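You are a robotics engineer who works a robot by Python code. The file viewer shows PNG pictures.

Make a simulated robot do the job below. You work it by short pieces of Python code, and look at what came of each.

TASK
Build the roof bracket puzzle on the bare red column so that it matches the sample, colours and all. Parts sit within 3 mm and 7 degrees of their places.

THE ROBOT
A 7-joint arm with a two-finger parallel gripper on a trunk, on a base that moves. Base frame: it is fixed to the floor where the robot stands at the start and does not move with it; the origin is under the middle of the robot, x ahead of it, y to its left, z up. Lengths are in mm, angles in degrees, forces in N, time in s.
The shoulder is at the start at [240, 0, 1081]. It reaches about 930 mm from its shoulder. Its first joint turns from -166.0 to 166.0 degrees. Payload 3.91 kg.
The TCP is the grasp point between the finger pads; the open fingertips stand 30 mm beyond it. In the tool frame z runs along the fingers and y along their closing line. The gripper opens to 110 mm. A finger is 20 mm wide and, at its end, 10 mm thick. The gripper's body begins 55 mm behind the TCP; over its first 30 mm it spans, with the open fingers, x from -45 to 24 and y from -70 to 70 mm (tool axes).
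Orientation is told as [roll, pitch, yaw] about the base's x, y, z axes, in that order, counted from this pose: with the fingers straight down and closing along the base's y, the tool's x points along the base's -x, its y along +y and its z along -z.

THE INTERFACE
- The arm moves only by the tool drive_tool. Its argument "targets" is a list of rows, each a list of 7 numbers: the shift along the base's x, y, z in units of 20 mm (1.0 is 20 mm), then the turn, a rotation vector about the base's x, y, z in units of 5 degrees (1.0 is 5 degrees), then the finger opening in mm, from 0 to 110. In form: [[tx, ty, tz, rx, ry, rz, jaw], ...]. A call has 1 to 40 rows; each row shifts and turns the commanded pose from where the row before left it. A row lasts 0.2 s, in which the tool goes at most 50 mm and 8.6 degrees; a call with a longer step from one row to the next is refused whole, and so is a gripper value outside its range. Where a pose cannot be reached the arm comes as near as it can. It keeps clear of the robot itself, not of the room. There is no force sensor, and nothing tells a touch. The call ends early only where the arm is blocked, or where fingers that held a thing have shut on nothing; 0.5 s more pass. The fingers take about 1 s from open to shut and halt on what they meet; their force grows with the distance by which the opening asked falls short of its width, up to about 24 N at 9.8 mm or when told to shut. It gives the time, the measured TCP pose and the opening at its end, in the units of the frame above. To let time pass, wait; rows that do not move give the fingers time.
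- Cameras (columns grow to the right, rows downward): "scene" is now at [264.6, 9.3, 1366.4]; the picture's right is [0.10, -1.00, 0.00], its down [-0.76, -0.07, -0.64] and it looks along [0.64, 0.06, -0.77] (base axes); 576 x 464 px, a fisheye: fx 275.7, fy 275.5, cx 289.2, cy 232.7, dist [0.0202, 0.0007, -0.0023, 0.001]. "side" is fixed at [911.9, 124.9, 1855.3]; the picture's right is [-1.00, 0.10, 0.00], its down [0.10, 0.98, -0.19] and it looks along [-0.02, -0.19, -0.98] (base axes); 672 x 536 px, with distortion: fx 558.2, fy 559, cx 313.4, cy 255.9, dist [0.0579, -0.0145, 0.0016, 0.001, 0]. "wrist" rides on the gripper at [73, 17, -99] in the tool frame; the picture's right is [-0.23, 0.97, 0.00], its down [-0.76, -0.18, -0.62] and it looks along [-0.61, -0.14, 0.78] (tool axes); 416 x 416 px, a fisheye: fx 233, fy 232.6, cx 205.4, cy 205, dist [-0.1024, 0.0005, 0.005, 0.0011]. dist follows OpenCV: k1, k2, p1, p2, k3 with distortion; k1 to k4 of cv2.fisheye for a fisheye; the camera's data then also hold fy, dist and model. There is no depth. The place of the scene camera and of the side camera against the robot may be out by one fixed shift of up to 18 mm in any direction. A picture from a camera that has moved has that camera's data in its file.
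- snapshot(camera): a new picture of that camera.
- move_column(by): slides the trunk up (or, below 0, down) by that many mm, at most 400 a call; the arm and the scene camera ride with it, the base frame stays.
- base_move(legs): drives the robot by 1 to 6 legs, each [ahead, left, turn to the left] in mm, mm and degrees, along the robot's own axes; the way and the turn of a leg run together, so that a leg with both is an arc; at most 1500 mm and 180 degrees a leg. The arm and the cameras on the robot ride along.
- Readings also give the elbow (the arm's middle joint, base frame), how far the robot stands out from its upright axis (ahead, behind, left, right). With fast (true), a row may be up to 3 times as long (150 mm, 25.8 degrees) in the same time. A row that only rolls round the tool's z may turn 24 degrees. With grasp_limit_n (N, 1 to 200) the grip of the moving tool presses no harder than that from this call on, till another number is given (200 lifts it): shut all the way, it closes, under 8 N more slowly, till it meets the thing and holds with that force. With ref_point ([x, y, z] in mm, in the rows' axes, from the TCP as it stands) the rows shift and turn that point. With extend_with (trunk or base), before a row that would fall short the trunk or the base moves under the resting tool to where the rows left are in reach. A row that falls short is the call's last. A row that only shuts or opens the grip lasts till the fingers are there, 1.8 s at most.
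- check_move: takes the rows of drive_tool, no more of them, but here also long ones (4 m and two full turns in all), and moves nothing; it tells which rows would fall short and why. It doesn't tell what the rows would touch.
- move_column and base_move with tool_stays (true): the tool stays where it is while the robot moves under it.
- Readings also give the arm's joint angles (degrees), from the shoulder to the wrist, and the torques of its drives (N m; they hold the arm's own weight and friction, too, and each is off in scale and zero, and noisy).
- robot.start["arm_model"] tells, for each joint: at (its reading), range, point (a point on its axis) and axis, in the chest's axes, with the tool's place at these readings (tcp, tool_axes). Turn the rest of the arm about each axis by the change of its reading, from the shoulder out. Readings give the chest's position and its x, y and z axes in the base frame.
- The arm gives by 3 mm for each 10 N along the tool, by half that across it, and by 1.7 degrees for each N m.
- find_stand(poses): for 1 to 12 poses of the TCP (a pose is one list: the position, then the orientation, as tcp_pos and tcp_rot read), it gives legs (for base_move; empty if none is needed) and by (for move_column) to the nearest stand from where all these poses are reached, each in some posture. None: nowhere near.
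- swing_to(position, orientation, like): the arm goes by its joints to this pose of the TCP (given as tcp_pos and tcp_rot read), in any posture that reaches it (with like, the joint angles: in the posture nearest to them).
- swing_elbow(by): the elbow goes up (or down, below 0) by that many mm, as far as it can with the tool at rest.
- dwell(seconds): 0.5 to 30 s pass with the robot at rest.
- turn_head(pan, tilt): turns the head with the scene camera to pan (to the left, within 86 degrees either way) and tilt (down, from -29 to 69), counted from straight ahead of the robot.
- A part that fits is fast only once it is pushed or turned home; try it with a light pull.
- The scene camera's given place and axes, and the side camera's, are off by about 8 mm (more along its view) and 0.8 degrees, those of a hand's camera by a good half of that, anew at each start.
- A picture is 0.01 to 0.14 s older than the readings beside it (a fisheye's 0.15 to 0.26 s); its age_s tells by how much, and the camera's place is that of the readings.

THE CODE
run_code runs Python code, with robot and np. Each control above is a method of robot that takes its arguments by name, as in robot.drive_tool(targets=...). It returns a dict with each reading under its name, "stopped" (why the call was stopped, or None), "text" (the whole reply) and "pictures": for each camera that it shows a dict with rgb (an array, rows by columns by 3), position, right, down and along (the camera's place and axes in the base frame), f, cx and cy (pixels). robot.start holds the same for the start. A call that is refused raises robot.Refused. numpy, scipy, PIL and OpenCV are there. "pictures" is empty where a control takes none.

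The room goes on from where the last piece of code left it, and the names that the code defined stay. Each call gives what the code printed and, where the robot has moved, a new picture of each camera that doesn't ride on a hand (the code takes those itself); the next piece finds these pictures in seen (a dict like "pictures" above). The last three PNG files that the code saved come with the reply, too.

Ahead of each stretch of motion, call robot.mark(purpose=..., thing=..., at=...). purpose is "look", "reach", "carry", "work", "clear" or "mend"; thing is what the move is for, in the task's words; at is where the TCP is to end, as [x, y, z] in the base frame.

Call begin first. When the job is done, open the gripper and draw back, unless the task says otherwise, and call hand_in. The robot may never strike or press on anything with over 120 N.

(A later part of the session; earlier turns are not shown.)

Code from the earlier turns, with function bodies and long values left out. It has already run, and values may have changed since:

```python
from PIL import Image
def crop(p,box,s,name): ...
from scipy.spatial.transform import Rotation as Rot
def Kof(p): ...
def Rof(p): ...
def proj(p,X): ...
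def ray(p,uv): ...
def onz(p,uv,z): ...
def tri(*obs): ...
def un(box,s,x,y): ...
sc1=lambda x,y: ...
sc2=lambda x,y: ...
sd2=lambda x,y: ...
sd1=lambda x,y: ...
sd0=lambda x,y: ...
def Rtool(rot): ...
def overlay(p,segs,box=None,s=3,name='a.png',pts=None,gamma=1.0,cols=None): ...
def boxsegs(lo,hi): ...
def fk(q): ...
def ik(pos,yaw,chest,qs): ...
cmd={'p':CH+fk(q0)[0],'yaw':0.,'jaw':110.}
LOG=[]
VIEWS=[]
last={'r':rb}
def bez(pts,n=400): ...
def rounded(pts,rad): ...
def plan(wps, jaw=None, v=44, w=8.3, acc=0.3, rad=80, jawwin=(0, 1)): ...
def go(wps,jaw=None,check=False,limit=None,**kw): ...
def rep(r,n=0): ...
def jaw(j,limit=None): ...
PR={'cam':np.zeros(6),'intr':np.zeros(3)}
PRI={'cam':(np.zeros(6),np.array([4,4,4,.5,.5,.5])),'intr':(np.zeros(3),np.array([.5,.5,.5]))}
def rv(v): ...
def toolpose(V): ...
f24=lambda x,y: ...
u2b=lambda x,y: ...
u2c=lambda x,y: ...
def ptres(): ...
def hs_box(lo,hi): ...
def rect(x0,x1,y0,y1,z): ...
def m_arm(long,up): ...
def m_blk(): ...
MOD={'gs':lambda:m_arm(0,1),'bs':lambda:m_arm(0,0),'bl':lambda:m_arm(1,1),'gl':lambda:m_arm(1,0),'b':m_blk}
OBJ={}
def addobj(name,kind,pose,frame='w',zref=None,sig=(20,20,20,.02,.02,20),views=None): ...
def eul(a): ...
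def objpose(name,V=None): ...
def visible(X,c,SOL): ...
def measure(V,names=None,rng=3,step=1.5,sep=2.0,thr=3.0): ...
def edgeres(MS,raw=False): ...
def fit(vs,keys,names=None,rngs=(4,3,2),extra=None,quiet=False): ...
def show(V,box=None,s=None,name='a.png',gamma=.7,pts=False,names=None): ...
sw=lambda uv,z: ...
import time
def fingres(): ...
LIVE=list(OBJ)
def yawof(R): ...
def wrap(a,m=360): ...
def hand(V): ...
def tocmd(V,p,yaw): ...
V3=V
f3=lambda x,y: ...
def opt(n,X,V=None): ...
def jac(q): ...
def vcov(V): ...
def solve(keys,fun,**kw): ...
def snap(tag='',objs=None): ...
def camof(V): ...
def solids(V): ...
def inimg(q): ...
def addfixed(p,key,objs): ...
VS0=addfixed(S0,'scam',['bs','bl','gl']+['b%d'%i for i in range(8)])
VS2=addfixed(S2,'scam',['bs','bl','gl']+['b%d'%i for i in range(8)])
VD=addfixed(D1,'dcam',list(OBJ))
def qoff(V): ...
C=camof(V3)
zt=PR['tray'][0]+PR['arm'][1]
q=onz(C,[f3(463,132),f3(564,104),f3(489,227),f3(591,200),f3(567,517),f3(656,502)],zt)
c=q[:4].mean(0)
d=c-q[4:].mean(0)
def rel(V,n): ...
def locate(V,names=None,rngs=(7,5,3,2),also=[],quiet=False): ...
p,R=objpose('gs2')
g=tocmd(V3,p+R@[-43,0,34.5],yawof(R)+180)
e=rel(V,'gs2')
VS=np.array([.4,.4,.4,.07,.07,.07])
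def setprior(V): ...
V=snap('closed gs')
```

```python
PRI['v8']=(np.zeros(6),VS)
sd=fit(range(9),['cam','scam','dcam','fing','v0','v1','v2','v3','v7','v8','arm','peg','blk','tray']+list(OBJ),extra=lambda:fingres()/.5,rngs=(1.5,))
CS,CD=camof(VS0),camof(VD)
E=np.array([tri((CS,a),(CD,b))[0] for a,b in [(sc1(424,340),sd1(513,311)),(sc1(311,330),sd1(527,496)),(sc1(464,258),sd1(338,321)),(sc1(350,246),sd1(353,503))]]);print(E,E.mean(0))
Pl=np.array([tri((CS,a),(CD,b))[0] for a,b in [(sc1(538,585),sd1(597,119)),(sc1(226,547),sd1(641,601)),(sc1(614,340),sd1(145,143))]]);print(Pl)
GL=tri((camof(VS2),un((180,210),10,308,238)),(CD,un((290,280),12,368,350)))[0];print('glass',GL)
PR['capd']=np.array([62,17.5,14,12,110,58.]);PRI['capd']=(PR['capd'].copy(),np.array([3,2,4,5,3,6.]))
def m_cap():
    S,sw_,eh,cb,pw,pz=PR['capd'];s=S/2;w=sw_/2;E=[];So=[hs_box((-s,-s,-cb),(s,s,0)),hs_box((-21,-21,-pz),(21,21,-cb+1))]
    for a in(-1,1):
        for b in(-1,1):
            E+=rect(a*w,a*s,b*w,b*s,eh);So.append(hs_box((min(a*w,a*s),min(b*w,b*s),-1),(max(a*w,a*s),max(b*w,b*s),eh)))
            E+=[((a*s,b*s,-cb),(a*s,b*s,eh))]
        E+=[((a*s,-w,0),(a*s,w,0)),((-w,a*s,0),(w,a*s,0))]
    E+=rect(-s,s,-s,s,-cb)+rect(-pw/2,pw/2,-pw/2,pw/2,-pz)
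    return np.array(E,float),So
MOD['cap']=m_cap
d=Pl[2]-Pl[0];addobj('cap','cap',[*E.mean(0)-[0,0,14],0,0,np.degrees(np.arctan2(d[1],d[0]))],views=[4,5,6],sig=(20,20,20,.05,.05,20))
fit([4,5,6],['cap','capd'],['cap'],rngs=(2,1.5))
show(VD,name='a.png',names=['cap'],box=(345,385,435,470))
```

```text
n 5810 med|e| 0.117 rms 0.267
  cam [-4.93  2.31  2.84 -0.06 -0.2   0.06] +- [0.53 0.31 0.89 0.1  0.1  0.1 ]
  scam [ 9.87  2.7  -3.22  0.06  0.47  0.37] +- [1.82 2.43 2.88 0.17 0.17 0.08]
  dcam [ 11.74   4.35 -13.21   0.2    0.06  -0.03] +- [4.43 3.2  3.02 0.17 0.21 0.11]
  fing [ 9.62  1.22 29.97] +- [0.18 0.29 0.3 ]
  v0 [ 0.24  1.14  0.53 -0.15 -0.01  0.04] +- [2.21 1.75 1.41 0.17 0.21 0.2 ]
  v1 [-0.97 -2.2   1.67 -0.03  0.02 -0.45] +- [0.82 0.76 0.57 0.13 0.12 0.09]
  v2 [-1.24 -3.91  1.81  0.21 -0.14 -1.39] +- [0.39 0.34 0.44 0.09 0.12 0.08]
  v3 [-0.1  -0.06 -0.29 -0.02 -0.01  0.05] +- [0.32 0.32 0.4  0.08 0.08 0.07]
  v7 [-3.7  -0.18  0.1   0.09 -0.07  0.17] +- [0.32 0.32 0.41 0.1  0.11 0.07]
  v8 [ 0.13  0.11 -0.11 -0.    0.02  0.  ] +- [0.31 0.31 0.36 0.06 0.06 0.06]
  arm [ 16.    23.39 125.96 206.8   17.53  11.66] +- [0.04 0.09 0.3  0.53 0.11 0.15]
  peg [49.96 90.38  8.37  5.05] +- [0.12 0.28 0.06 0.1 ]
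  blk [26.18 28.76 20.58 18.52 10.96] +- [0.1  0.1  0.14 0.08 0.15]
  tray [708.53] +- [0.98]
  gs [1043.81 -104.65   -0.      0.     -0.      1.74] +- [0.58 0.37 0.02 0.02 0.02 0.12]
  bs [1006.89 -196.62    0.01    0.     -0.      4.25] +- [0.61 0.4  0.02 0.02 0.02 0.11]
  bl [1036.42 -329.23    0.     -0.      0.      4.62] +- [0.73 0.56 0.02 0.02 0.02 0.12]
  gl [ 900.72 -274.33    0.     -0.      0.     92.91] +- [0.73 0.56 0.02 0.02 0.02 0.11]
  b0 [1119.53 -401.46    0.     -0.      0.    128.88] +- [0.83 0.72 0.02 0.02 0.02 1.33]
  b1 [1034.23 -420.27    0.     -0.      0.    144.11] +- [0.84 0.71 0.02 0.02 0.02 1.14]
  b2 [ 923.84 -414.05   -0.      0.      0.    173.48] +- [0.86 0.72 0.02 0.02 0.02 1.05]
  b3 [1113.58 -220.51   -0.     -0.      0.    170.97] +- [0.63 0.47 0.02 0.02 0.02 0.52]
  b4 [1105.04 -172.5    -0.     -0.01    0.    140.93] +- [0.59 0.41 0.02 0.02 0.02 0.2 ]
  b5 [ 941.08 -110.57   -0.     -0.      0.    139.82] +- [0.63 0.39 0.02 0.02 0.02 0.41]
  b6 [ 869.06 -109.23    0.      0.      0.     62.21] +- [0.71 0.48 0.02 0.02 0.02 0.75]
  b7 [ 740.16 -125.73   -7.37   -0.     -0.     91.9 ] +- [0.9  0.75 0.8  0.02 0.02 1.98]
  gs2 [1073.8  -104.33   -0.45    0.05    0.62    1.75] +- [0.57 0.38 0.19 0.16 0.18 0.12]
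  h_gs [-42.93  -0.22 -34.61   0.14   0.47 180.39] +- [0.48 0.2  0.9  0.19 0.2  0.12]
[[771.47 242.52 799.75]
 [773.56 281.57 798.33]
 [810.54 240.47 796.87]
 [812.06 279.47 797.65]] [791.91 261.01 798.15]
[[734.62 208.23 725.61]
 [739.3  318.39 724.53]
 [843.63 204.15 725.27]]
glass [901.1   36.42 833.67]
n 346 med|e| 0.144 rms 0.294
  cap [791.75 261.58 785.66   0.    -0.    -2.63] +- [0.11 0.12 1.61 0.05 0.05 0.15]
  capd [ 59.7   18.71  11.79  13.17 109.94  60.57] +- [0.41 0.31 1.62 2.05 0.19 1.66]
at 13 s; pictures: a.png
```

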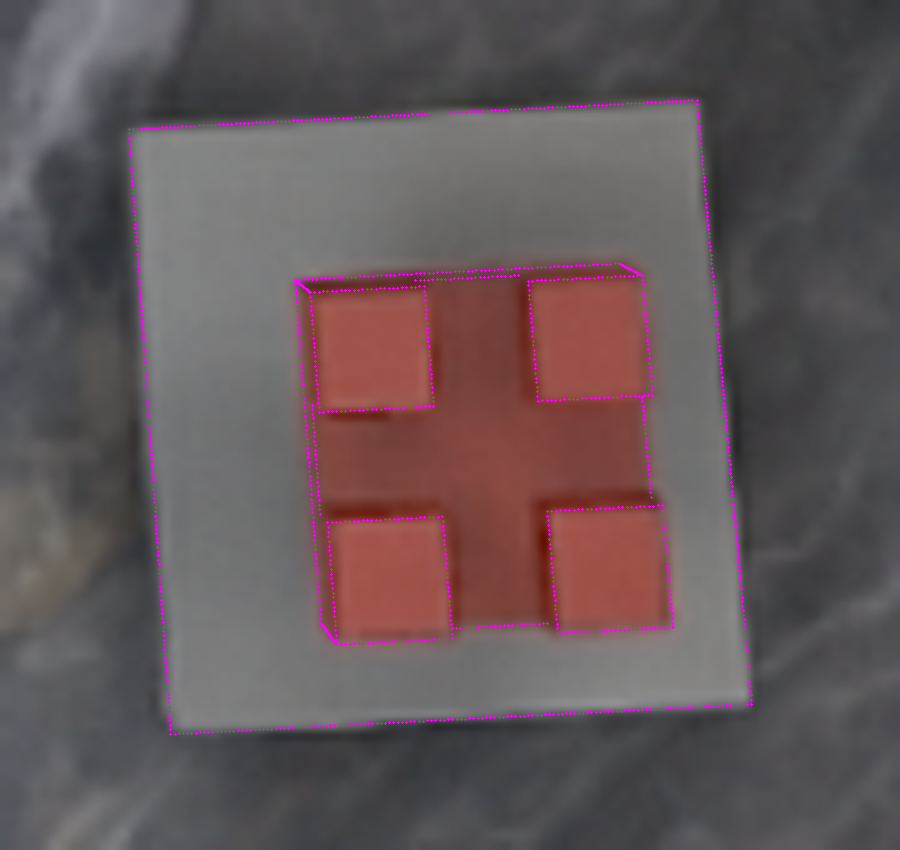

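```python
def settle(s=.5):
    r=robot.dwell(seconds=s);last['r']=r;LOG.append((dict(cmd),{k:v for k,v in r.items() if k!='pictures'}));rep(r);return r
def handfor(held,tp,tyaw,near):
    x=PR[held];yaw=near+wrap(tyaw-x[5]-near,180);return np.r_[np.array(tp)-eul([0,0,yaw])@x[:3],yaw]
up=lambda z:np.array([0,0,z,0.])
def atz(g,z): return np.array([g[0],g[1],z,g[3]],float)
def here(): return np.r_[cmd['p'],cmd['yaw']]
g=handfor('h_gs',PR['cap'][:3],PR['cap'][5],180);print(g)
wps=[atz(here(),912),atz(g,912),g+up(28)]
go(wps,check=True)
robot.mark(purpose="carry",thing="short green arm",at=g[:3].round(1).tolist())
go(wps,rad=70);settle()
LIVE.append('cap')
V=snap('gs over cap',['cap','h_gs']);show(V,name='a.png',box=(0,0,416,280),s=3)
```

```text
[748.87 263.62 820.27 176.98]
18 every row is in reach
t=17.1 rows=18 cmd [748.87 263.62 848.27] 177.0 read [748.9, 263.9, 846.6] [0.2, 0.1, 177.0] fk [748.88 263.41 847.77] grip 15.0 
   q [-101.2, 100.8, 105.7, 88.2, 78.2, 74.9, 19.1] tq [0.32, 17.79, -9.38, -2.07, -0.07, -0.08, 0.04] chest [357.3, -221.3, 1081.5] elbow [422.9, 131.7, 1139.4] None
t=17.6 rows=0 cmd [748.87 263.62 848.27] 177.0 read [749.1, 263.7, 846.9] [0.3, 0.2, 177.0] fk [749.52 263.06 848.42] grip 15.0 
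   q [-101.2, 100.8, 105.6, 88.2, 78.1, 74.9, 19.1] tq [0.0, 18.33, -9.27, -1.83, -0.09, -0.08, 0.03] chest [357.3, -221.3, 1081.5] elbow [422.9, 131.7, 1139.4] None
view 9 gs over cap
at 18 s; pictures: scene, side, a.png
```

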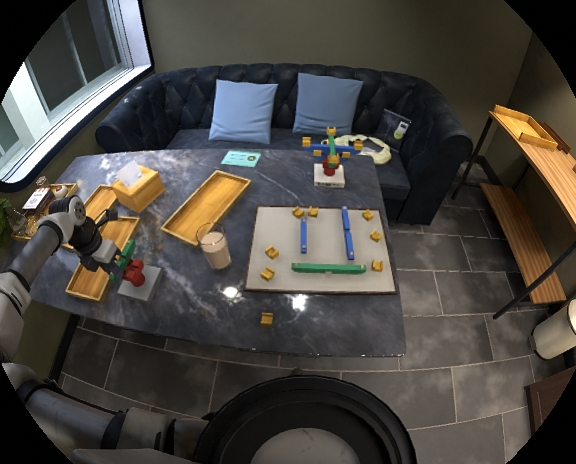

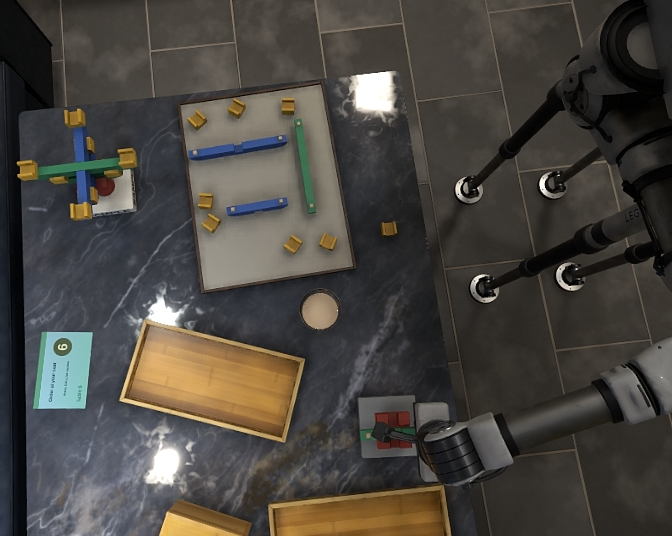

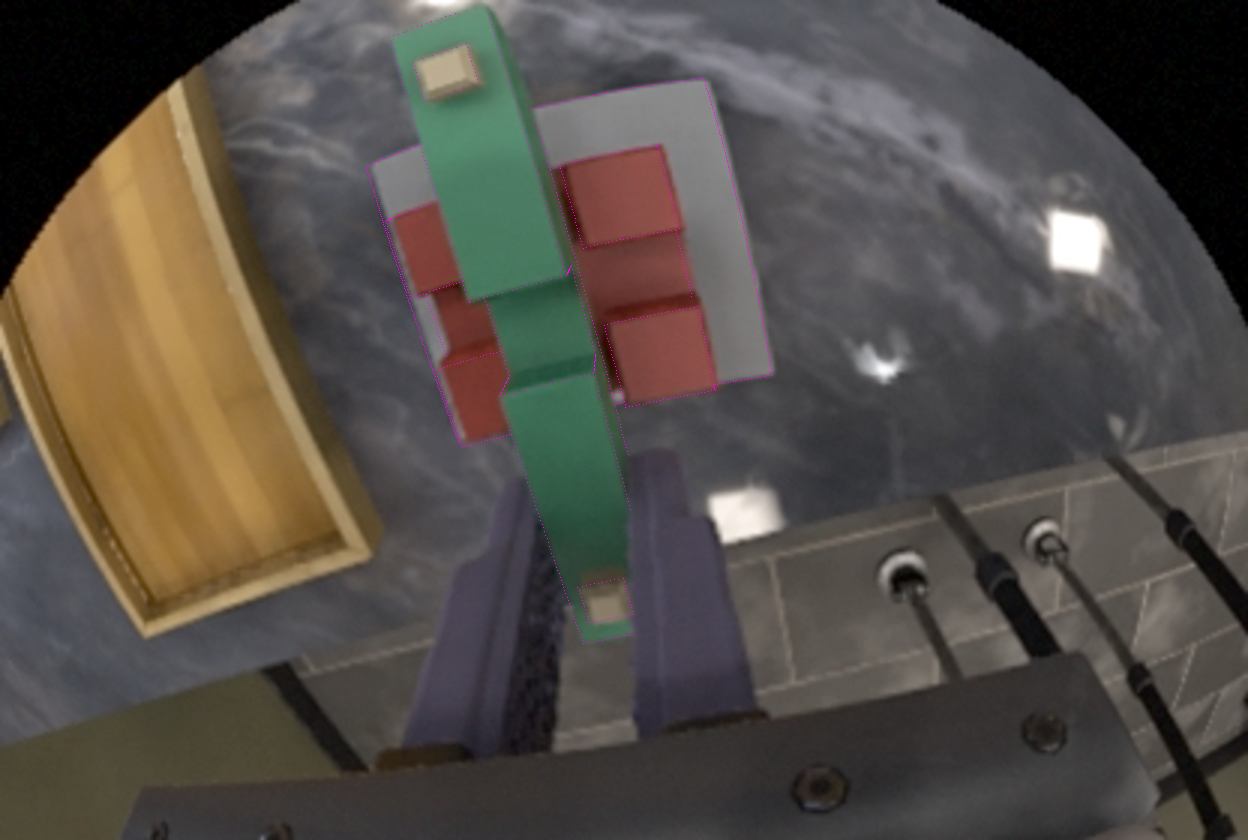

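```python
V9=V
fit([4,5,6,9],['cap','capd','v9','h_gs'],['cap','h_gs'],rngs=(3,2,1.5))
def relto(V,a,b):
    pa,Ra=objpose(a,V);pb,Rb=objpose(b,V);x=Rb.T@(pa-pb);e=Rot.from_matrix(Rb.T@Ra).as_euler('xyz',degrees=True);print(a,'in',b,x,e);return np.r_[x,e]
relto(V9,'h_gs','cap');show(V9,name='a.png',box=(115,20,265,160))
```

```text
n 1101 med|e| 0.139 rms 0.312
  cap [791.74 261.54 785.34   0.    -0.    -2.81] +- [0.11 0.11 0.65 0.04 0.04 0.09]
  capd [ 59.9   18.55  11.53  12.72 109.81  60.58] +- [0.21 0.14 0.49 1.44 0.17 0.68]
  v9 [-0.12  1.    0.45  0.05 -0.    0.05] +- [0.15 0.15 0.32 0.05 0.06 0.06]
  h_gs [-42.85  -0.1  -34.43   0.07   0.59 180.3 ] +- [0.06 0.06 0.13 0.14 0.18 0.05]
h_gs in cap [ 0.57  0.44 28.83] [-0.11  0.39  0.15]
at 18 s; pictures: a.png
```

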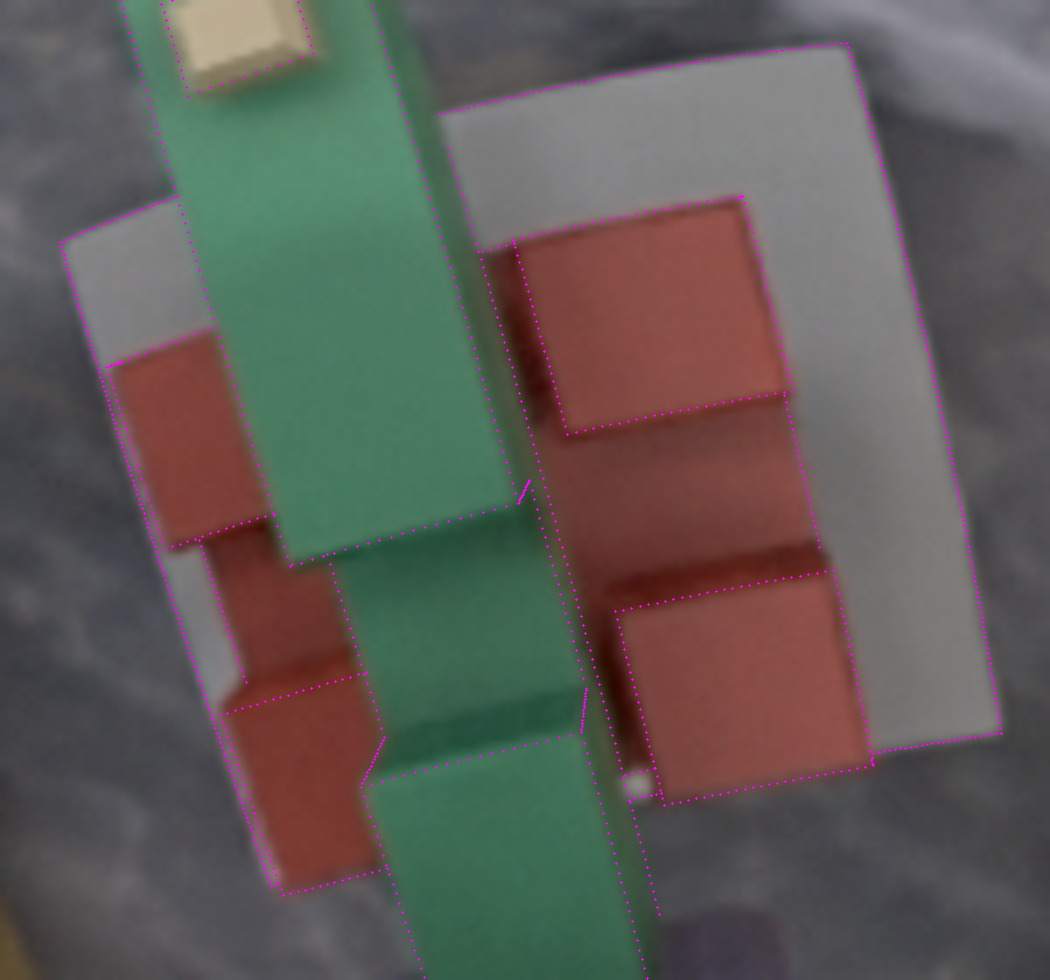

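```python
def target(V,held,tp,tyaw):
    hp,H=hand(V);p,R=objpose(held,V);dy=wrap(tyaw-yawof(R),180)
    return np.r_[V['cmd']['p']+np.array(tp)-(hp+eul([0,0,dy])@(p-hp)),V['cmd']['yaw']+dy]
g=target(V9,'h_gs',PR['cap'][:3],PR['cap'][5]);print(g)
go([g+up(17),g],v=9,rad=6);settle()
V=snap('gs in cap',['cap','h_gs']);V10=V
addobj('h_gs2','gs',PR['h_gs'],frame='t',sig=(1,.3,.5,.5,1,.5),views=[V['i']]);OBJ['h_gs']['views'].discard(V['i'])
fit([V['i']],['v%d'%V['i'],'h_gs2']);relto(V,'h_gs2','cap');show(V,name='a.png',box=(100,0,290,220))
```

```text
[748.29 263.32 819.43 176.83]
t=19.3 rows=7 cmd [748.29 263.32 819.43] 176.8 read [748.8, 262.5, 819.4] [0.3, 0.1, 177.0] fk [748.66 262.06 819.02] grip 15.0 
   q [-100.7, 98.6, 107.7, 87.9, 80.1, 72.8, 18.8] tq [0.09, 17.77, -8.85, -1.5, -0.02, -0.14, 0.04] chest [357.3, -221.3, 1081.5] elbow [424.9, 137.2, 1125.9] None
t=19.8 rows=0 cmd [748.29 263.32 819.43] 176.8 read [748.8, 262.5, 819.5] [0.3, 0.2, 177.0] fk [748.39 262.57 819.67] grip 15.0 
   q [-100.8, 98.6, 107.6, 87.9, 80.1, 72.8, 18.8] tq [0.33, 18.6, -9.16, -1.42, -0.08, -0.12, 0.03] chest [357.3, -221.3, 1081.5] elbow [424.9, 137.2, 1125.9] None
view 10 gs in cap
n 789 med|e| 0.12 rms 0.373
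  v10 [ 0.14  1.19  0.64  0.04 -0.02  0.07] +- [0.05 0.06 0.1  0.04 0.05 0.04]
  h_gs2 [-42.84  -0.21 -34.42   0.41   0.66 180.29] +- [0.07 0.09 0.13 0.22 0.18 0.05]
h_gs2 in cap [-0.46  0.07  0.58] [0.22 0.45 0.15]
at 20 s; pictures: scene, side, a.png
```

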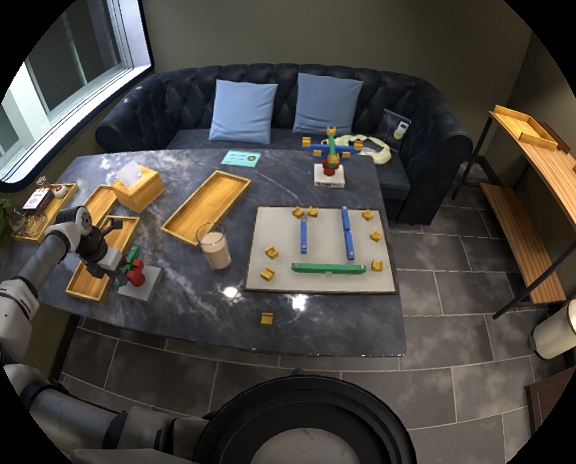

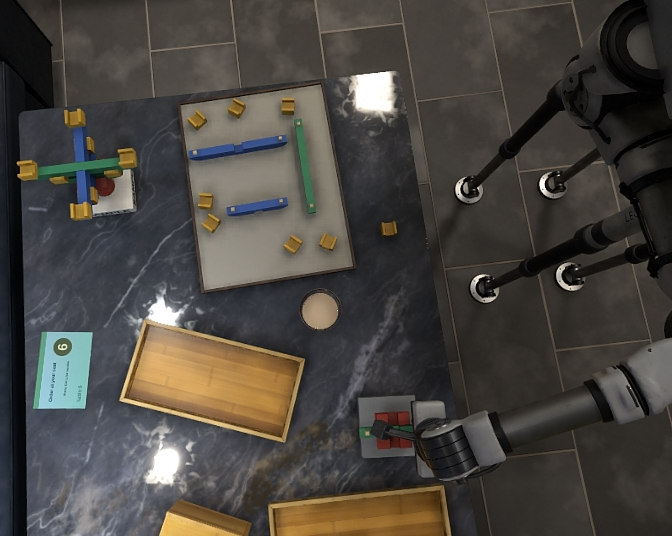

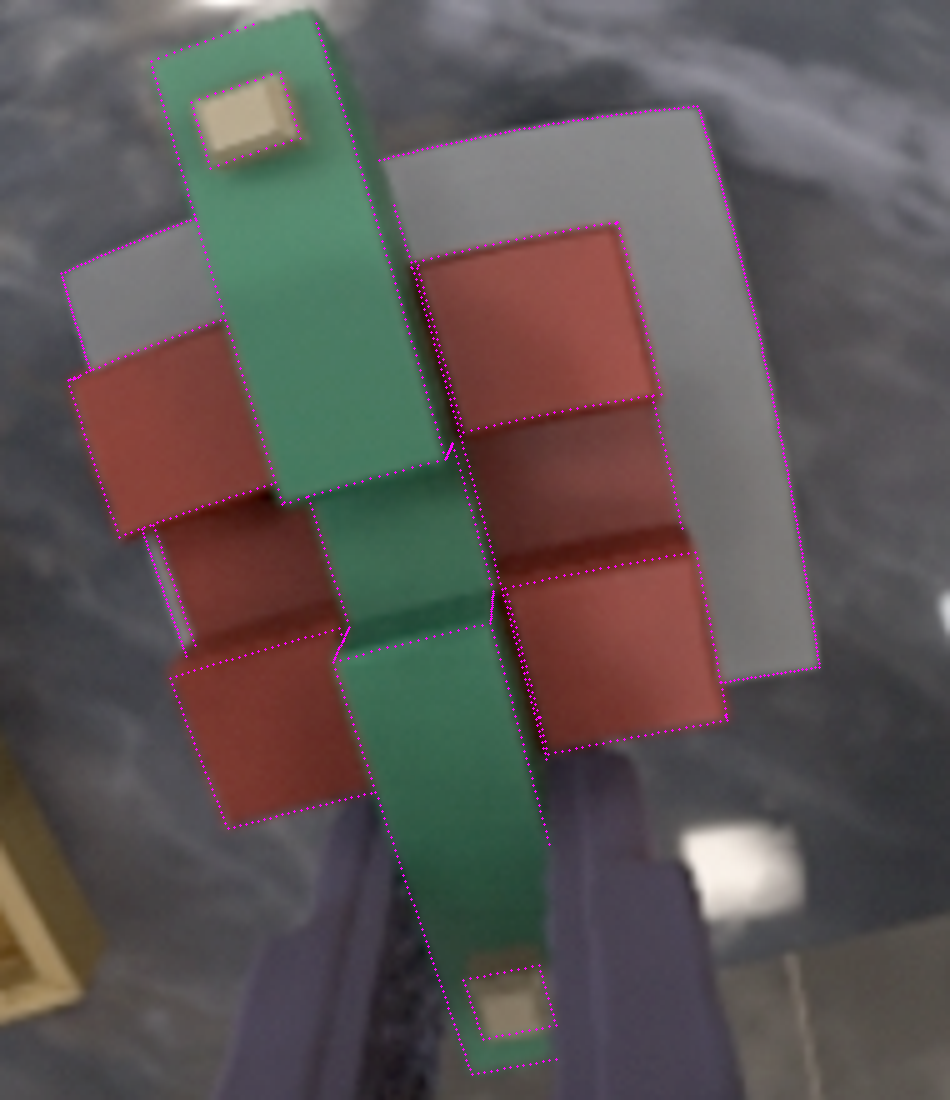

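```python
g=target(V10,'h_gs2',PR['cap'][:3],PR['cap'][5])-up(.3);g[3]=cmd['yaw']
go([g],v=9)
robot.mark(purpose="clear",thing="short green arm",at=(g[:3]+[0,0,80]).round(1).tolist())
jaw(40)
for n in('h_gs',):LIVE.remove(n)
addobj('p_gs','gs',PR['cap'],sig=(3,3,3,1,1,3));LIVE.append('p_gs')
V=snap('gs released',['cap','p_gs'])
fit([9,10,11],['v9','v10','v11','p_gs','cap','capd'],rngs=(3,2));relto(V,'p_gs','cap');show(V,name='a.png',box=(100,0,290,220))
```

```text
t=20.4 rows=1 cmd [748.75 263.34 818.55] 176.8 read [749.1, 263.3, 819.2] [0.2, 0.2, 177.0] fk [749.18 262.96 819.26] grip 15.0 
   q [-100.6, 98.6, 107.7, 87.7, 80.1, 72.8, 18.8] tq [0.01, 17.11, -8.38, -0.87, -0.03, -0.25, 0.06] chest [357.2, -221.4, 1081.6] elbow [425.0, 134.6, 1124.6] None
t=21.2 rows=1 cmd [748.75 263.34 818.55] 176.8 read [750.6, 261.5, 819.1] [0.2, 0.2, 177.0] fk [749.52 262.94 818.52] grip 40.2 
   q [-100.6, 98.5, 107.7, 87.7, 80.2, 72.7, 18.8] tq [0.01, 18.19, -9.36, -1.72, -0.05, -0.12, 0.04] chest [357.3, -221.3, 1081.5] elbow [425.1, 135.6, 1121.7] None
view 11 gs released
n 2359 med|e| 0.118 rms 0.393
  v9 [ 0.02 -0.05  0.05  0.03  0.02  0.  ] +- [0.24 0.24 0.35 0.05 0.06 0.06]
  v10 [0.27 0.1  0.11 0.05 0.01 0.01] +- [0.23 0.24 0.27 0.05 0.05 0.05]
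  v11 [-0.3  -0.04 -0.16 -0.02 -0.01 -0.01] +- [0.23 0.24 0.28 0.05 0.05 0.05]
  p_gs [792.29 260.7  785.09   0.43   0.79  -2.75] +- [0.24 0.26 0.31 0.24 0.17 0.07]
  cap [791.81 260.45 784.52  -0.03  -0.01  -2.9 ] +- [0.41 0.37 2.01 0.04 0.04 0.05]
  capd [ 60.11  18.49  11.28  12.   109.74  60.15] +- [0.85 0.28 0.25 5.   1.55 0.99]
p_gs in cap [0.47 0.27 0.56] [0.46 0.8  0.15]
at 21 s; pictures: scene, side, a.png
```

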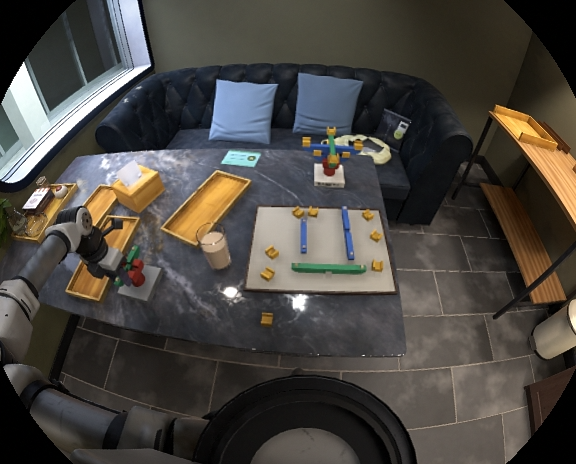

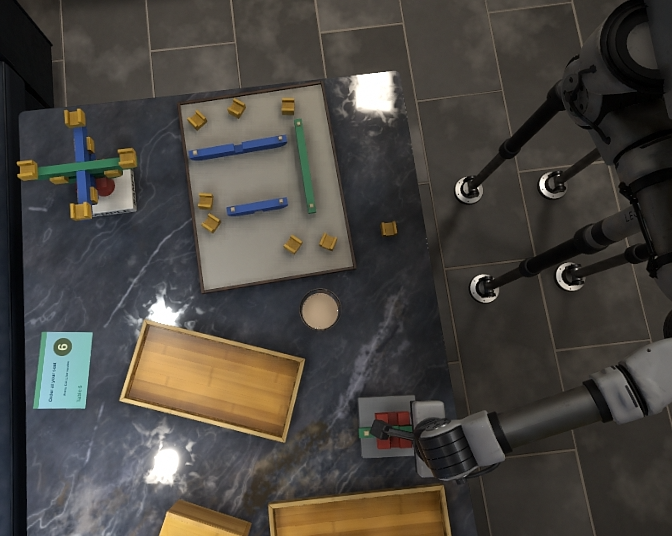

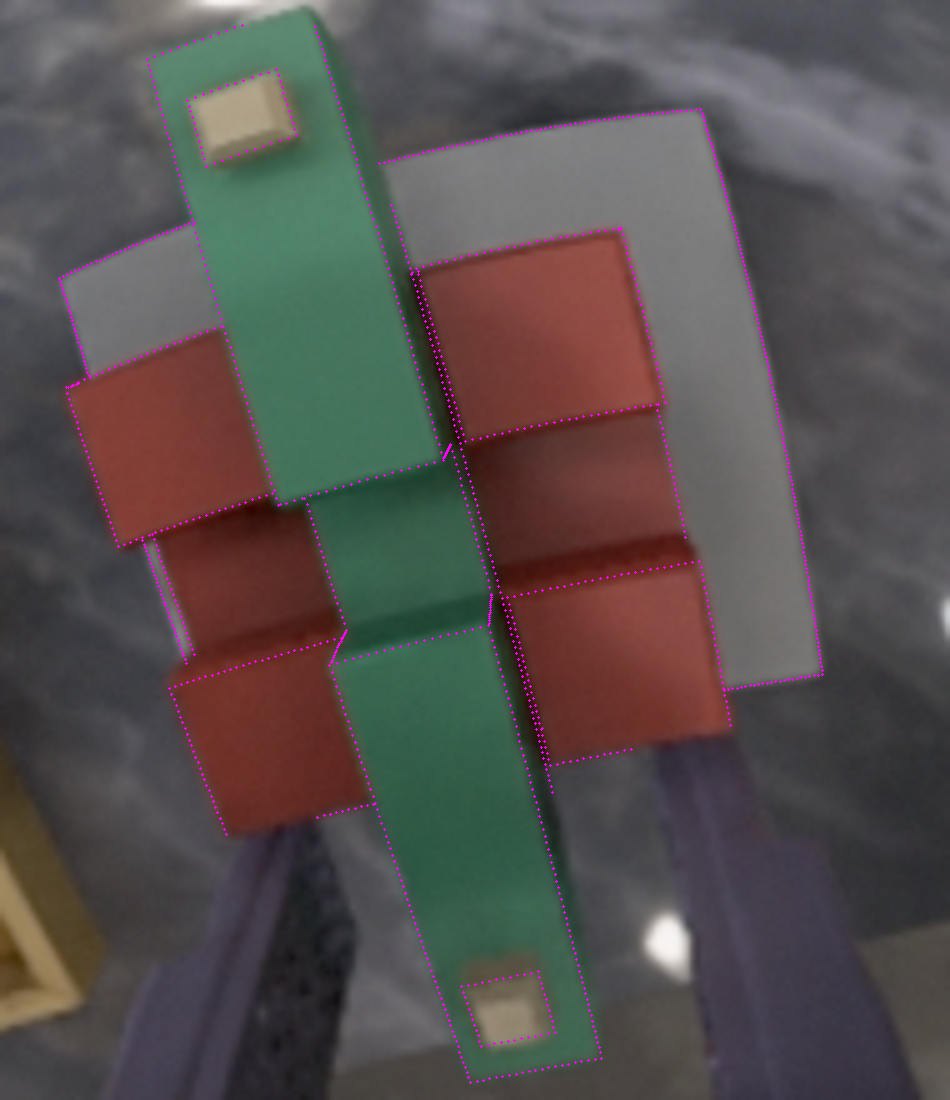

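```python
for n in('p_gs','gs2'): PRI[n][1][3:5]=.03;PRI[n][0][3:5]=0
PRI['gs2'][1][2]=.02
np.set_printoptions(precision=3);t=time.time()
vk=[k for k in PR if k[0]=='v' and k[1:].isdigit()]
sd=fit(range(12),['cam','intr','scam','dcam','fing','arm','peg','blk','tray','capd']+vk+list(OBJ),extra=lambda:fingres()/.5,rngs=(2.5,2));print(time.time()-t)
np.set_printoptions(precision=2)
V=VIEWS[11];relto(V,'p_gs','cap');show(V,name='a.png',box=(100,0,290,220))
```

```text
n 8600 med|e| 0.125 rms 0.331
  cam [-4.83   2.014  2.395 -0.069 -0.517  0.126] +- [0.372 0.224 0.499 0.15  0.102 0.075]
  intr [ 1.421  0.721  0.565  0.071 -0.004  0.001] +- [0.423 0.29  0.562 0.232 0.002 0.002]
  scam [10.405  3.956 -5.081 -0.048  0.426  0.358] +- [1.503 1.741 1.85  0.112 0.143 0.062]
  dcam [ 10.27    6.321 -16.539   0.067  -0.022   0.011] +- [2.621 2.229 1.053 0.112 0.133 0.046]
  fing [ 9.619  1.08  30.022] +- [0.168 0.204 0.286]
  arm [ 15.968  23.375 126.023 206.589  17.416  11.631] +- [0.029 0.079 0.194 0.411 0.077 0.129]
  peg [49.898 90.348  8.377  5.045] +- [0.086 0.231 0.045 0.093]
  blk [26.255 28.667 20.538 18.538 10.986] +- [0.091 0.081 0.136 0.071 0.155]
  tray [708.336] +- [0.568]
  capd [ 59.836  18.271  11.384  12.663 109.548  60.476] +- [0.236 0.109 0.197 1.408 0.215 0.508]
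  v0 [ 0.052  0.858  0.578 -0.068 -0.18  -0.023] +- [2.057 1.615 1.424 0.168 0.204 0.201]
  v1 [-1.04  -2.602  1.688  0.162 -0.152 -0.608] +- [0.616 0.637 0.546 0.114 0.116 0.088]
  v2 [-1.091 -3.896  1.632  0.159 -0.06  -1.476] +- [0.38  0.309 0.396 0.079 0.112 0.074]
  v3 [-0.294 -0.204 -0.534 -0.066  0.013  0.052] +- [0.285 0.281 0.375 0.078 0.075 0.066]
  v7 [-3.876 -0.243  0.009  0.062 -0.094  0.187] +- [0.298 0.291 0.382 0.087 0.097 0.071]
  v8 [ 0.033  0.056 -0.167 -0.02   0.032  0.008] +- [0.293 0.288 0.34  0.062 0.064 0.058]
  v9 [0.119 0.017 0.058 0.026 0.005 0.012] +- [0.232 0.229 0.265 0.052 0.057 0.056]
  v10 [ 0.347  0.139  0.154  0.045 -0.005  0.021] +- [0.224 0.225 0.243 0.051 0.054 0.054]
  v11 [-0.261  0.011 -0.109 -0.035 -0.054 -0.008] +- [0.224 0.224 0.243 0.05  0.053 0.054]
  gs [1043.802 -104.769   -0.002    0.003   -0.001    1.847] +- [0.43  0.327 0.02  0.02  0.02  0.099]
  bs [1006.952 -196.534    0.006    0.002   -0.003    4.239] +- [0.448 0.355 0.02  0.02  0.02  0.082]
  bl [1036.61  -329.016    0.      -0.       0.001    4.569] +- [0.563 0.454 0.02  0.02  0.02  0.091]
  gl [ 901.06  -274.162    0.001    0.      -0.      92.939] +- [0.496 0.449 0.02  0.02  0.02  0.08 ]
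  b0 [1119.774 -401.417    0.      -0.       0.     128.869] +- [0.648 0.569 0.02  0.02  0.02  1.373]
  b1 [1034.529 -420.159    0.001   -0.       0.     144.117] +- [0.634 0.555 0.02  0.02  0.02  1.123]
  b2 [ 924.276 -413.855   -0.001    0.       0.     173.413] +- [0.63  0.542 0.02  0.02  0.02  1.003]
  b3 [1113.966 -220.421   -0.002   -0.001    0.     171.292] +- [0.502 0.419 0.02  0.02  0.02  0.594]
  b4 [1105.145 -172.382   -0.001   -0.008    0.004  141.044] +- [0.461 0.375 0.02  0.02  0.02  0.184]
  b5 [ 941.209 -110.814   -0.002   -0.002    0.     139.936] +- [0.42  0.319 0.02  0.02  0.02  0.398]
  b6 [ 869.558 -109.561    0.001    0.       0.      62.352] +- [0.45  0.366 0.02  0.02  0.02  0.781]
  b7 [ 741.004 -125.839   -7.434    0.      -0.      90.393] +- [0.527 0.615 0.875 0.02  0.02  2.155]
  gs2 [1073.846 -104.302   -0.001    0.001    0.012    1.885] +- [0.426 0.334 0.02  0.03  0.03  0.096]
  h_gs [-43.046  -0.228 -34.373   0.005   0.294 180.531] +- [0.298 0.15  0.438 0.13  0.148 0.095]
  cap [791.995 260.546 784.872  -0.029  -0.021  -2.722] +- [0.363 0.273 0.731 0.045 0.046 0.093]
  h_gs2 [-43.009  -0.305 -34.319   0.359   0.42  180.467] +- [0.3   0.155 0.419 0.204 0.196 0.101]
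  p_gs [792.607 260.665 785.439   0.003   0.012  -2.661] +- [0.364 0.267 0.505 0.03  0.03  0.106]
39.781941175460815
p_gs in cap [0.61 0.15 0.57] [0.03 0.03 0.06]
at 21 s; pictures: a.png
```

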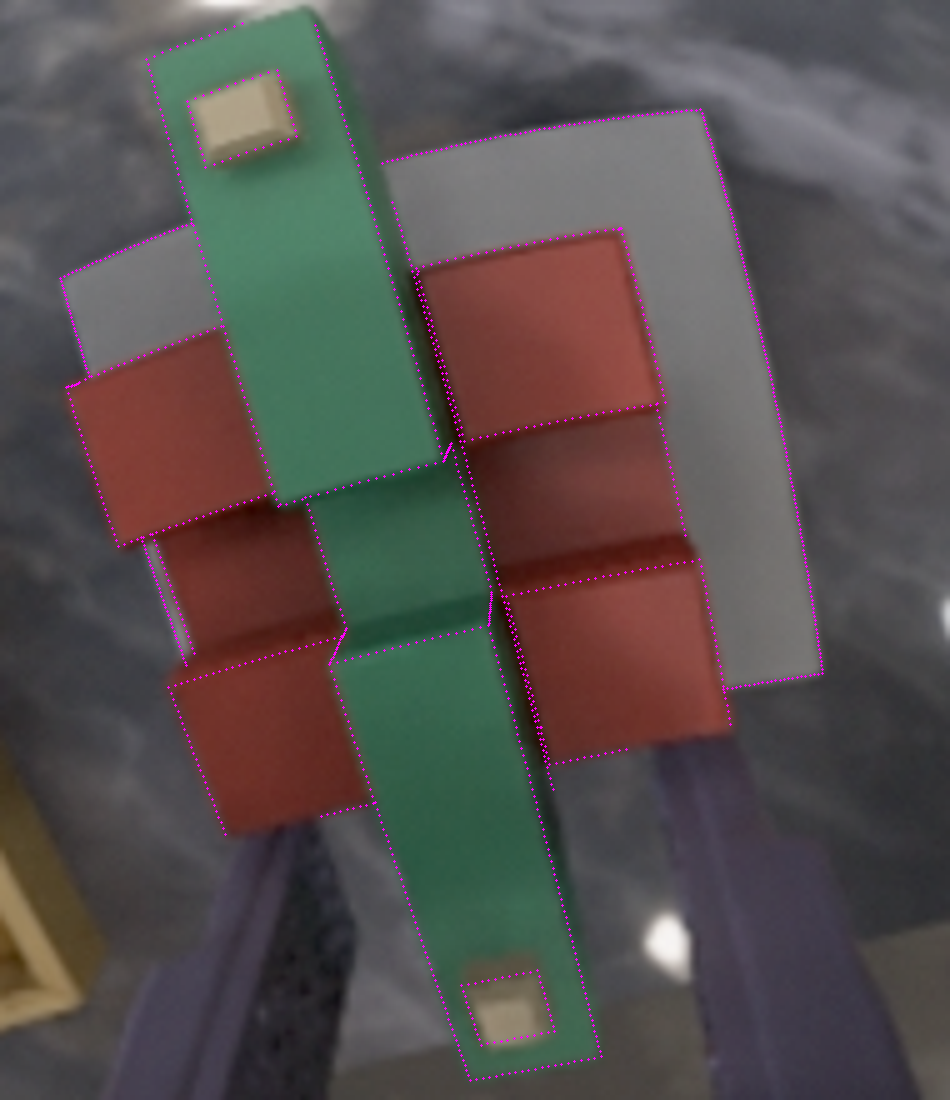

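```python
def graspof(n,off,yawadd,near):
    p,R=objpose(n);return np.r_[p+R@np.array(off,float),near+wrap(yawof(R)+yawadd-near,180)]
def reach(thing,g,zc=905,j=None,zs=None,check=False):
    wps=[atz(here(),zs or zc),atz(g,zc),g]
    if check: return go(wps,jaw=j,check=True)
    robot.mark(purpose="reach",thing=thing,at=g[:3].round(1).tolist())
    go(wps,jaw=j,rad=70,jawwin=(.25,1));settle()
def rounded(pts,rad):
    pts=[np.array(p,float) for p in pts];out=[pts[0][None]];cur=pts[0]
    for i in range(1,len(pts)-1):
        a,b,c=pts[i-1:i+2];la=np.linalg.norm((b-a)[:3]);lc=np.linalg.norm((c-b)[:3])
        # the first and the last 40 mm (or 40 %) stay straight
        fa=min(rad/la,max(1-40/la,.3) if i==1 else .5);fc=min(rad/lc,max(1-40/lc,.3) if i==len(pts)-2 else .5)
        s=b+(a-b)*fa;e=b+(c-b)*fc
        out+= [np.linspace(cur,s,100),bez([s,b,e],100)];cur=e
    out.append(np.linspace(cur,pts[-1],100));return np.vstack(out)
g=graspof('bs',(-43,0,35),0,180);print(g)
reach("short blue arm",g,zc=900)
V=snap('at bs');fit([V['i']],['v%d'%V['i']]);e=rel(V,'bs');show(V,name='a.png',box=(0,0,416,280),s=3)
```

```text
[ 964.07 -199.71  743.34  184.24]
t=25.4 rows=19 cmd [ 964.07 -199.71  743.34] 184.2 read [963.3, -199.4, 742.8] [0.2, 0.0, -176.1] fk [ 963.88 -199.39  742.3 ] grip 40.2 
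   q [-47.5, 96.1, 115.6, 98.4, 87.1, 63.7, -52.7] tq [-0.37, 16.95, -8.9, -0.38, 0.05, -0.15, -0.02] chest [357.3, -221.3, 1081.7] elbow [727.6, 20.9, 1104.6] None
t=25.9 rows=0 cmd [ 964.07 -199.71  743.34] 184.2 read [963.3, -199.2, 743.1] [0.2, 0.0, -176.1] fk [ 963.7  -199.49  742.87] grip 40.2 
   q [-47.5, 96.2, 115.6, 98.5, 87.1, 63.7, -52.8] tq [0.23, 17.58, -8.68, -0.6, -0.08, -0.15, 0.04] chest [357.3, -221.3, 1081.7] elbow [720.9, 22.6, 1103.1] None
view 12 at bs
n 853 med|e| 0.152 rms 0.33
  v12 [ 0.45 -0.33  0.3   0.09  0.08 -0.08] +- [0.07 0.03 0.05 0.03 0.05 0.02]
rel bs [-43.17  -0.37 -34.75] [   0.1    -0.08 -179.59]
at 26 s; pictures: scene, side, a.png
```

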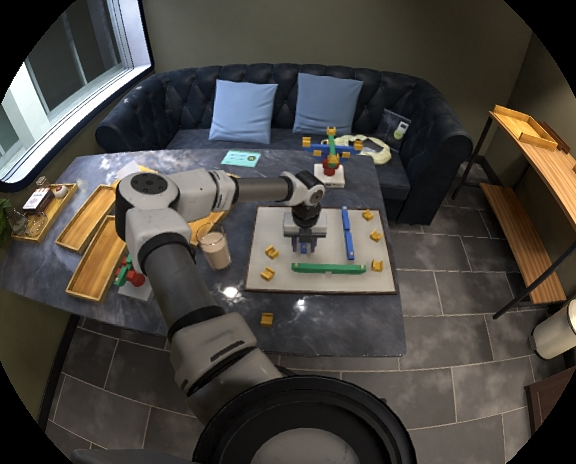

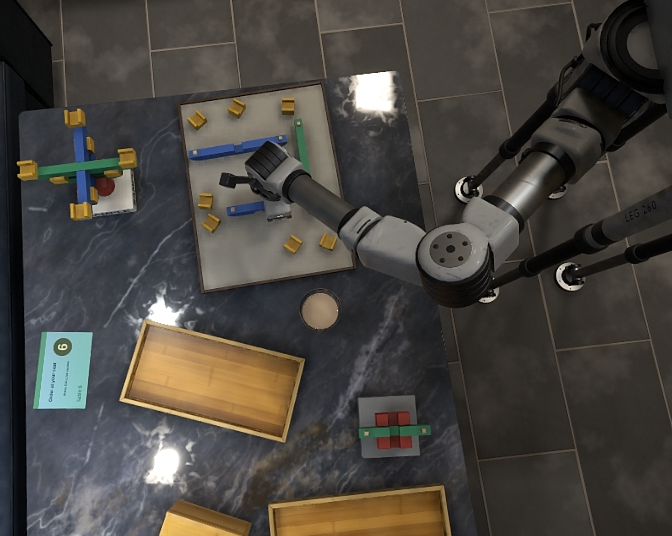

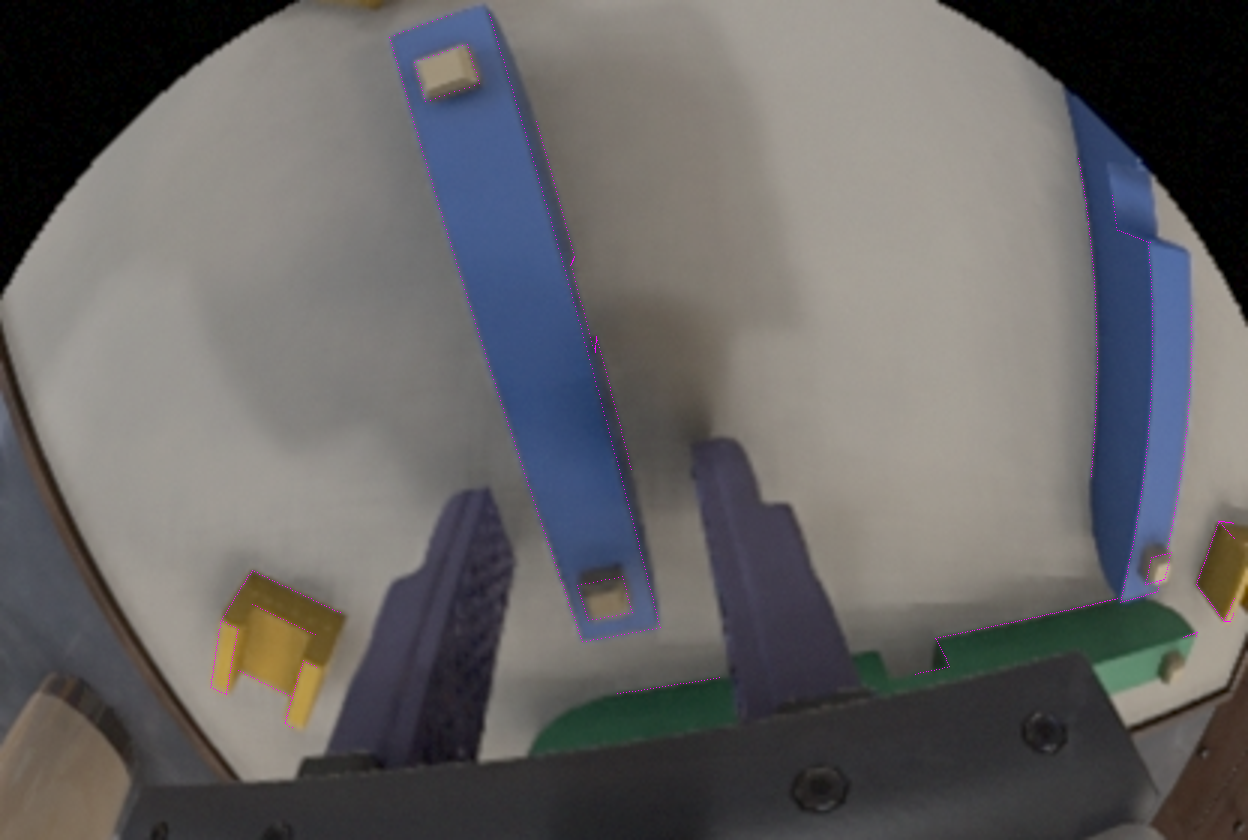

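```python
def grip(n,V,limit=None):
    e=rel(V,n);r=jaw(0,limit);LIVE.remove(n);h='h_'+n
    e[1]=-.25;e[5]=round(e[5]/90)*90+.45
    addobj(h,OBJ[n]['kind'],e,frame='t',sig=(1.5,.4,.6,.5,1,.5));LIVE.append(h);return h
def carry(thing,g,dz,zc=912,ze=None):
    robot.mark(purpose="carry",thing=thing,at=g[:3].round(1).tolist())
    go([atz(here(),zc),atz(g,ze or zc),g+up(dz)],rad=70);settle()
def STRUCT(): return [n for n in LIVE if n=='cap' or n[:2] in('p_','h_')]
h=grip('bs',V)
assert 13<last['r']['grip_width']<17
tp=PR['p_gs'][:3]*[.7,1,1]+PR['cap'][:3]*[.3,0,0];ty=PR['cap'][5]+90
g=handfor(h,tp,ty,270);print(g)
carry("short blue arm",g,28)
V=snap('bs over',STRUCT());fit([V['i']],['v%d'%V['i'],h]);relto(V,h,'p_gs');relto(V,h,'cap');show(V,name='a.png')
```

```text
rel bs [-43.17  -0.37 -34.75] [   0.1    -0.08 -179.59]
t=26.9 rows=1 cmd [ 964.07 -199.71  743.34] 184.2 read [963.3, -199.3, 743.2] [0.2, 0.0, -175.5] fk [ 963.7  -199.49  742.87] grip 15.0 
   q [-47.5, 96.2, 115.6, 98.5, 87.1, 63.7, -53.2] tq [0.04, 16.8, -8.79, -0.59, 0.0, -0.1, -0.01] chest [357.3, -221.3, 1081.7] elbow [720.9, 22.6, 1103.1] None
[790.28 217.55 820.19 266.83]
t=31.1 rows=18 cmd [790.28 217.55 848.19] 266.8 read [790.1, 216.9, 847.6] [0.0, 0.2, -93.3] fk [790.79 216.32 847.76] grip 15.0 
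   q [-96.4, 102.4, 106.6, 92.1, 77.8, 73.4, -78.7] tq [-0.02, 18.07, -9.21, -1.74, 0.01, -0.13, 0.03] chest [357.3, -221.3, 1081.1] elbow [452.7, 134.8, 1147.1] None
t=31.6 rows=0 cmd [790.28 217.55 848.19] 266.8 read [790.1, 216.8, 847.8] [-0.1, 0.2, -93.3] fk [790.79 216.32 847.76] grip 15.0 
   q [-96.4, 102.4, 106.6, 92.1, 77.8, 73.4, -78.7] tq [0.13, 17.51, -9.15, -1.96, 0.01, -0.14, 0.04] chest [357.3, -221.3, 1081.1] elbow [452.7, 134.8, 1147.1] None
view 13 bs over
n 809 med|e| 0.157 rms 0.335
  v13 [ 0.8   0.17  0.18 -0.01  0.02  0.02] +- [0.08 0.05 0.13 0.05 0.05 0.04]
  h_bs [ -43.28   -0.05  -34.19    0.55   -1.09 -180.14] +- [0.07 0.08 0.18 0.2  0.29 0.08]
h_bs in p_gs [ 1.01 -0.57 28.26] [ 0.64 -1.23 89.19]
h_bs in cap [ 1.63 -0.44 28.82] [ 0.68 -1.26 89.25]
at 32 s; pictures: scene, side, a.png
```

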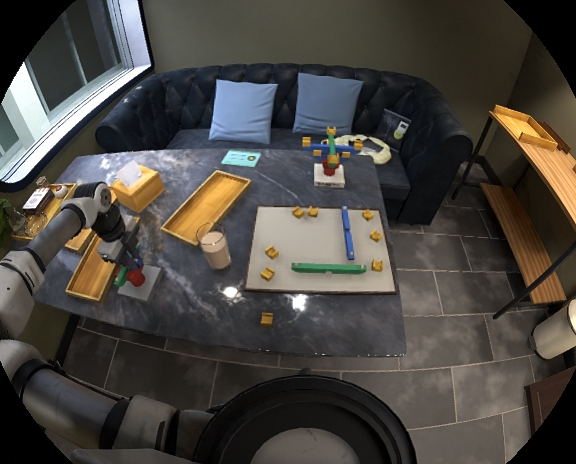

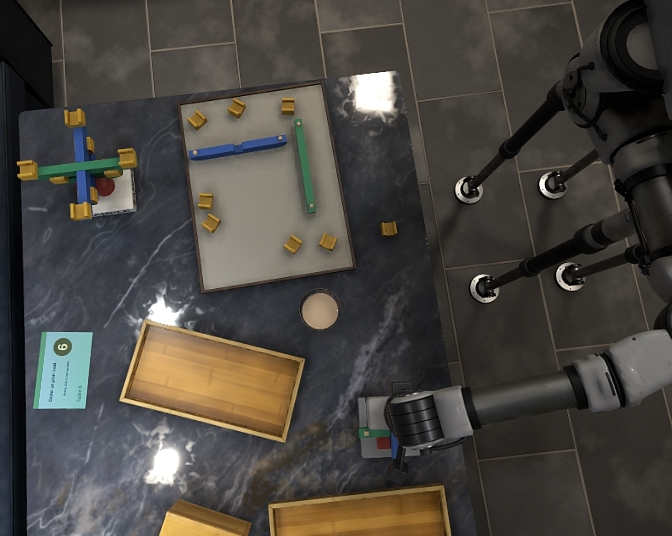

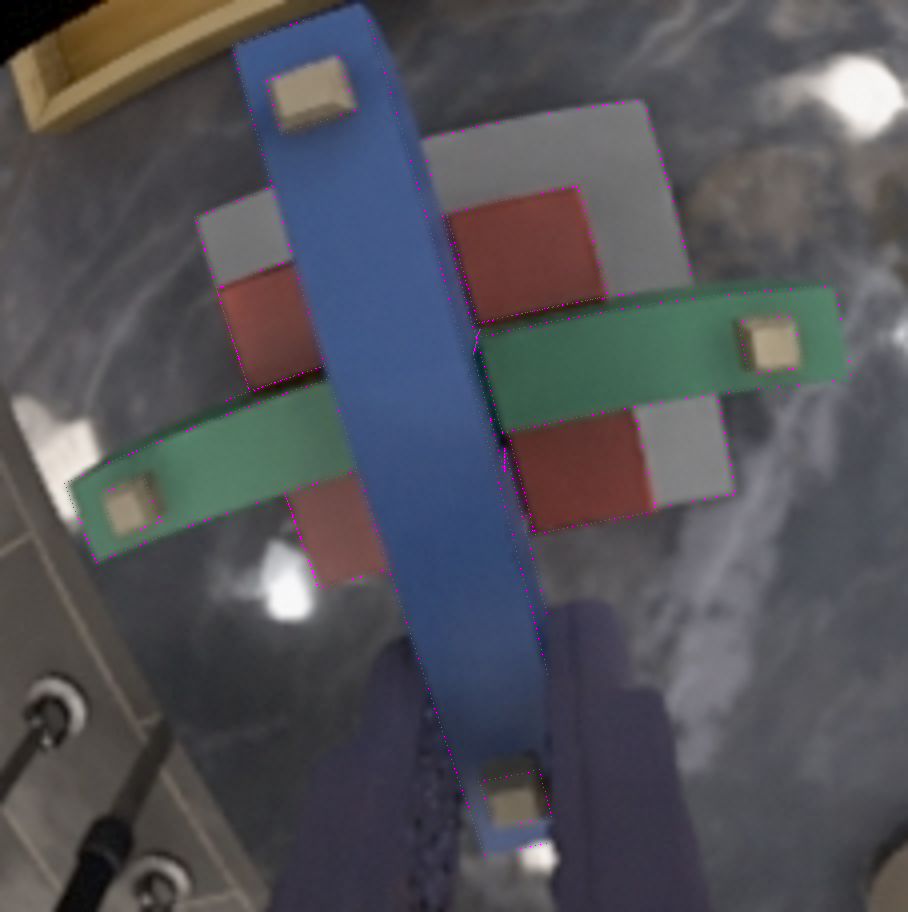

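```python
V12,V13=VIEWS[12],VIEWS[13]
def tile(items,s,name,n=3,gamma=.7):
    ims=[overlay(V['pic'],[],b,s,None,gamma=gamma) for V,b in items]
    Image.fromarray(np.vstack([np.hstack(ims[i:i+n]) for i in range(0,len(ims),n)])).save(name)
def bx(V,X,r=20):
    q=proj(camof(V),X)[0].round().astype(int);return (q[0]-r,q[1]-r,q[0]+r,q[1]+r)
tile([(V12,(125,0,173,48)),(V13,(125,0,173,48)),(V13,bx(V13,opt('p_gs',(50,0,26)),24)),(V12,(176,172,224,220)),(V13,(176,172,224,220)),(V3,bx(V3,opt('bs',(50,0,26)),24))],10,'a.png')
show(V13,name='b.png',box=(115,0,245,225),pts=True,s=6)
```

```text
at 32 s; pictures: a.png, b.png
```

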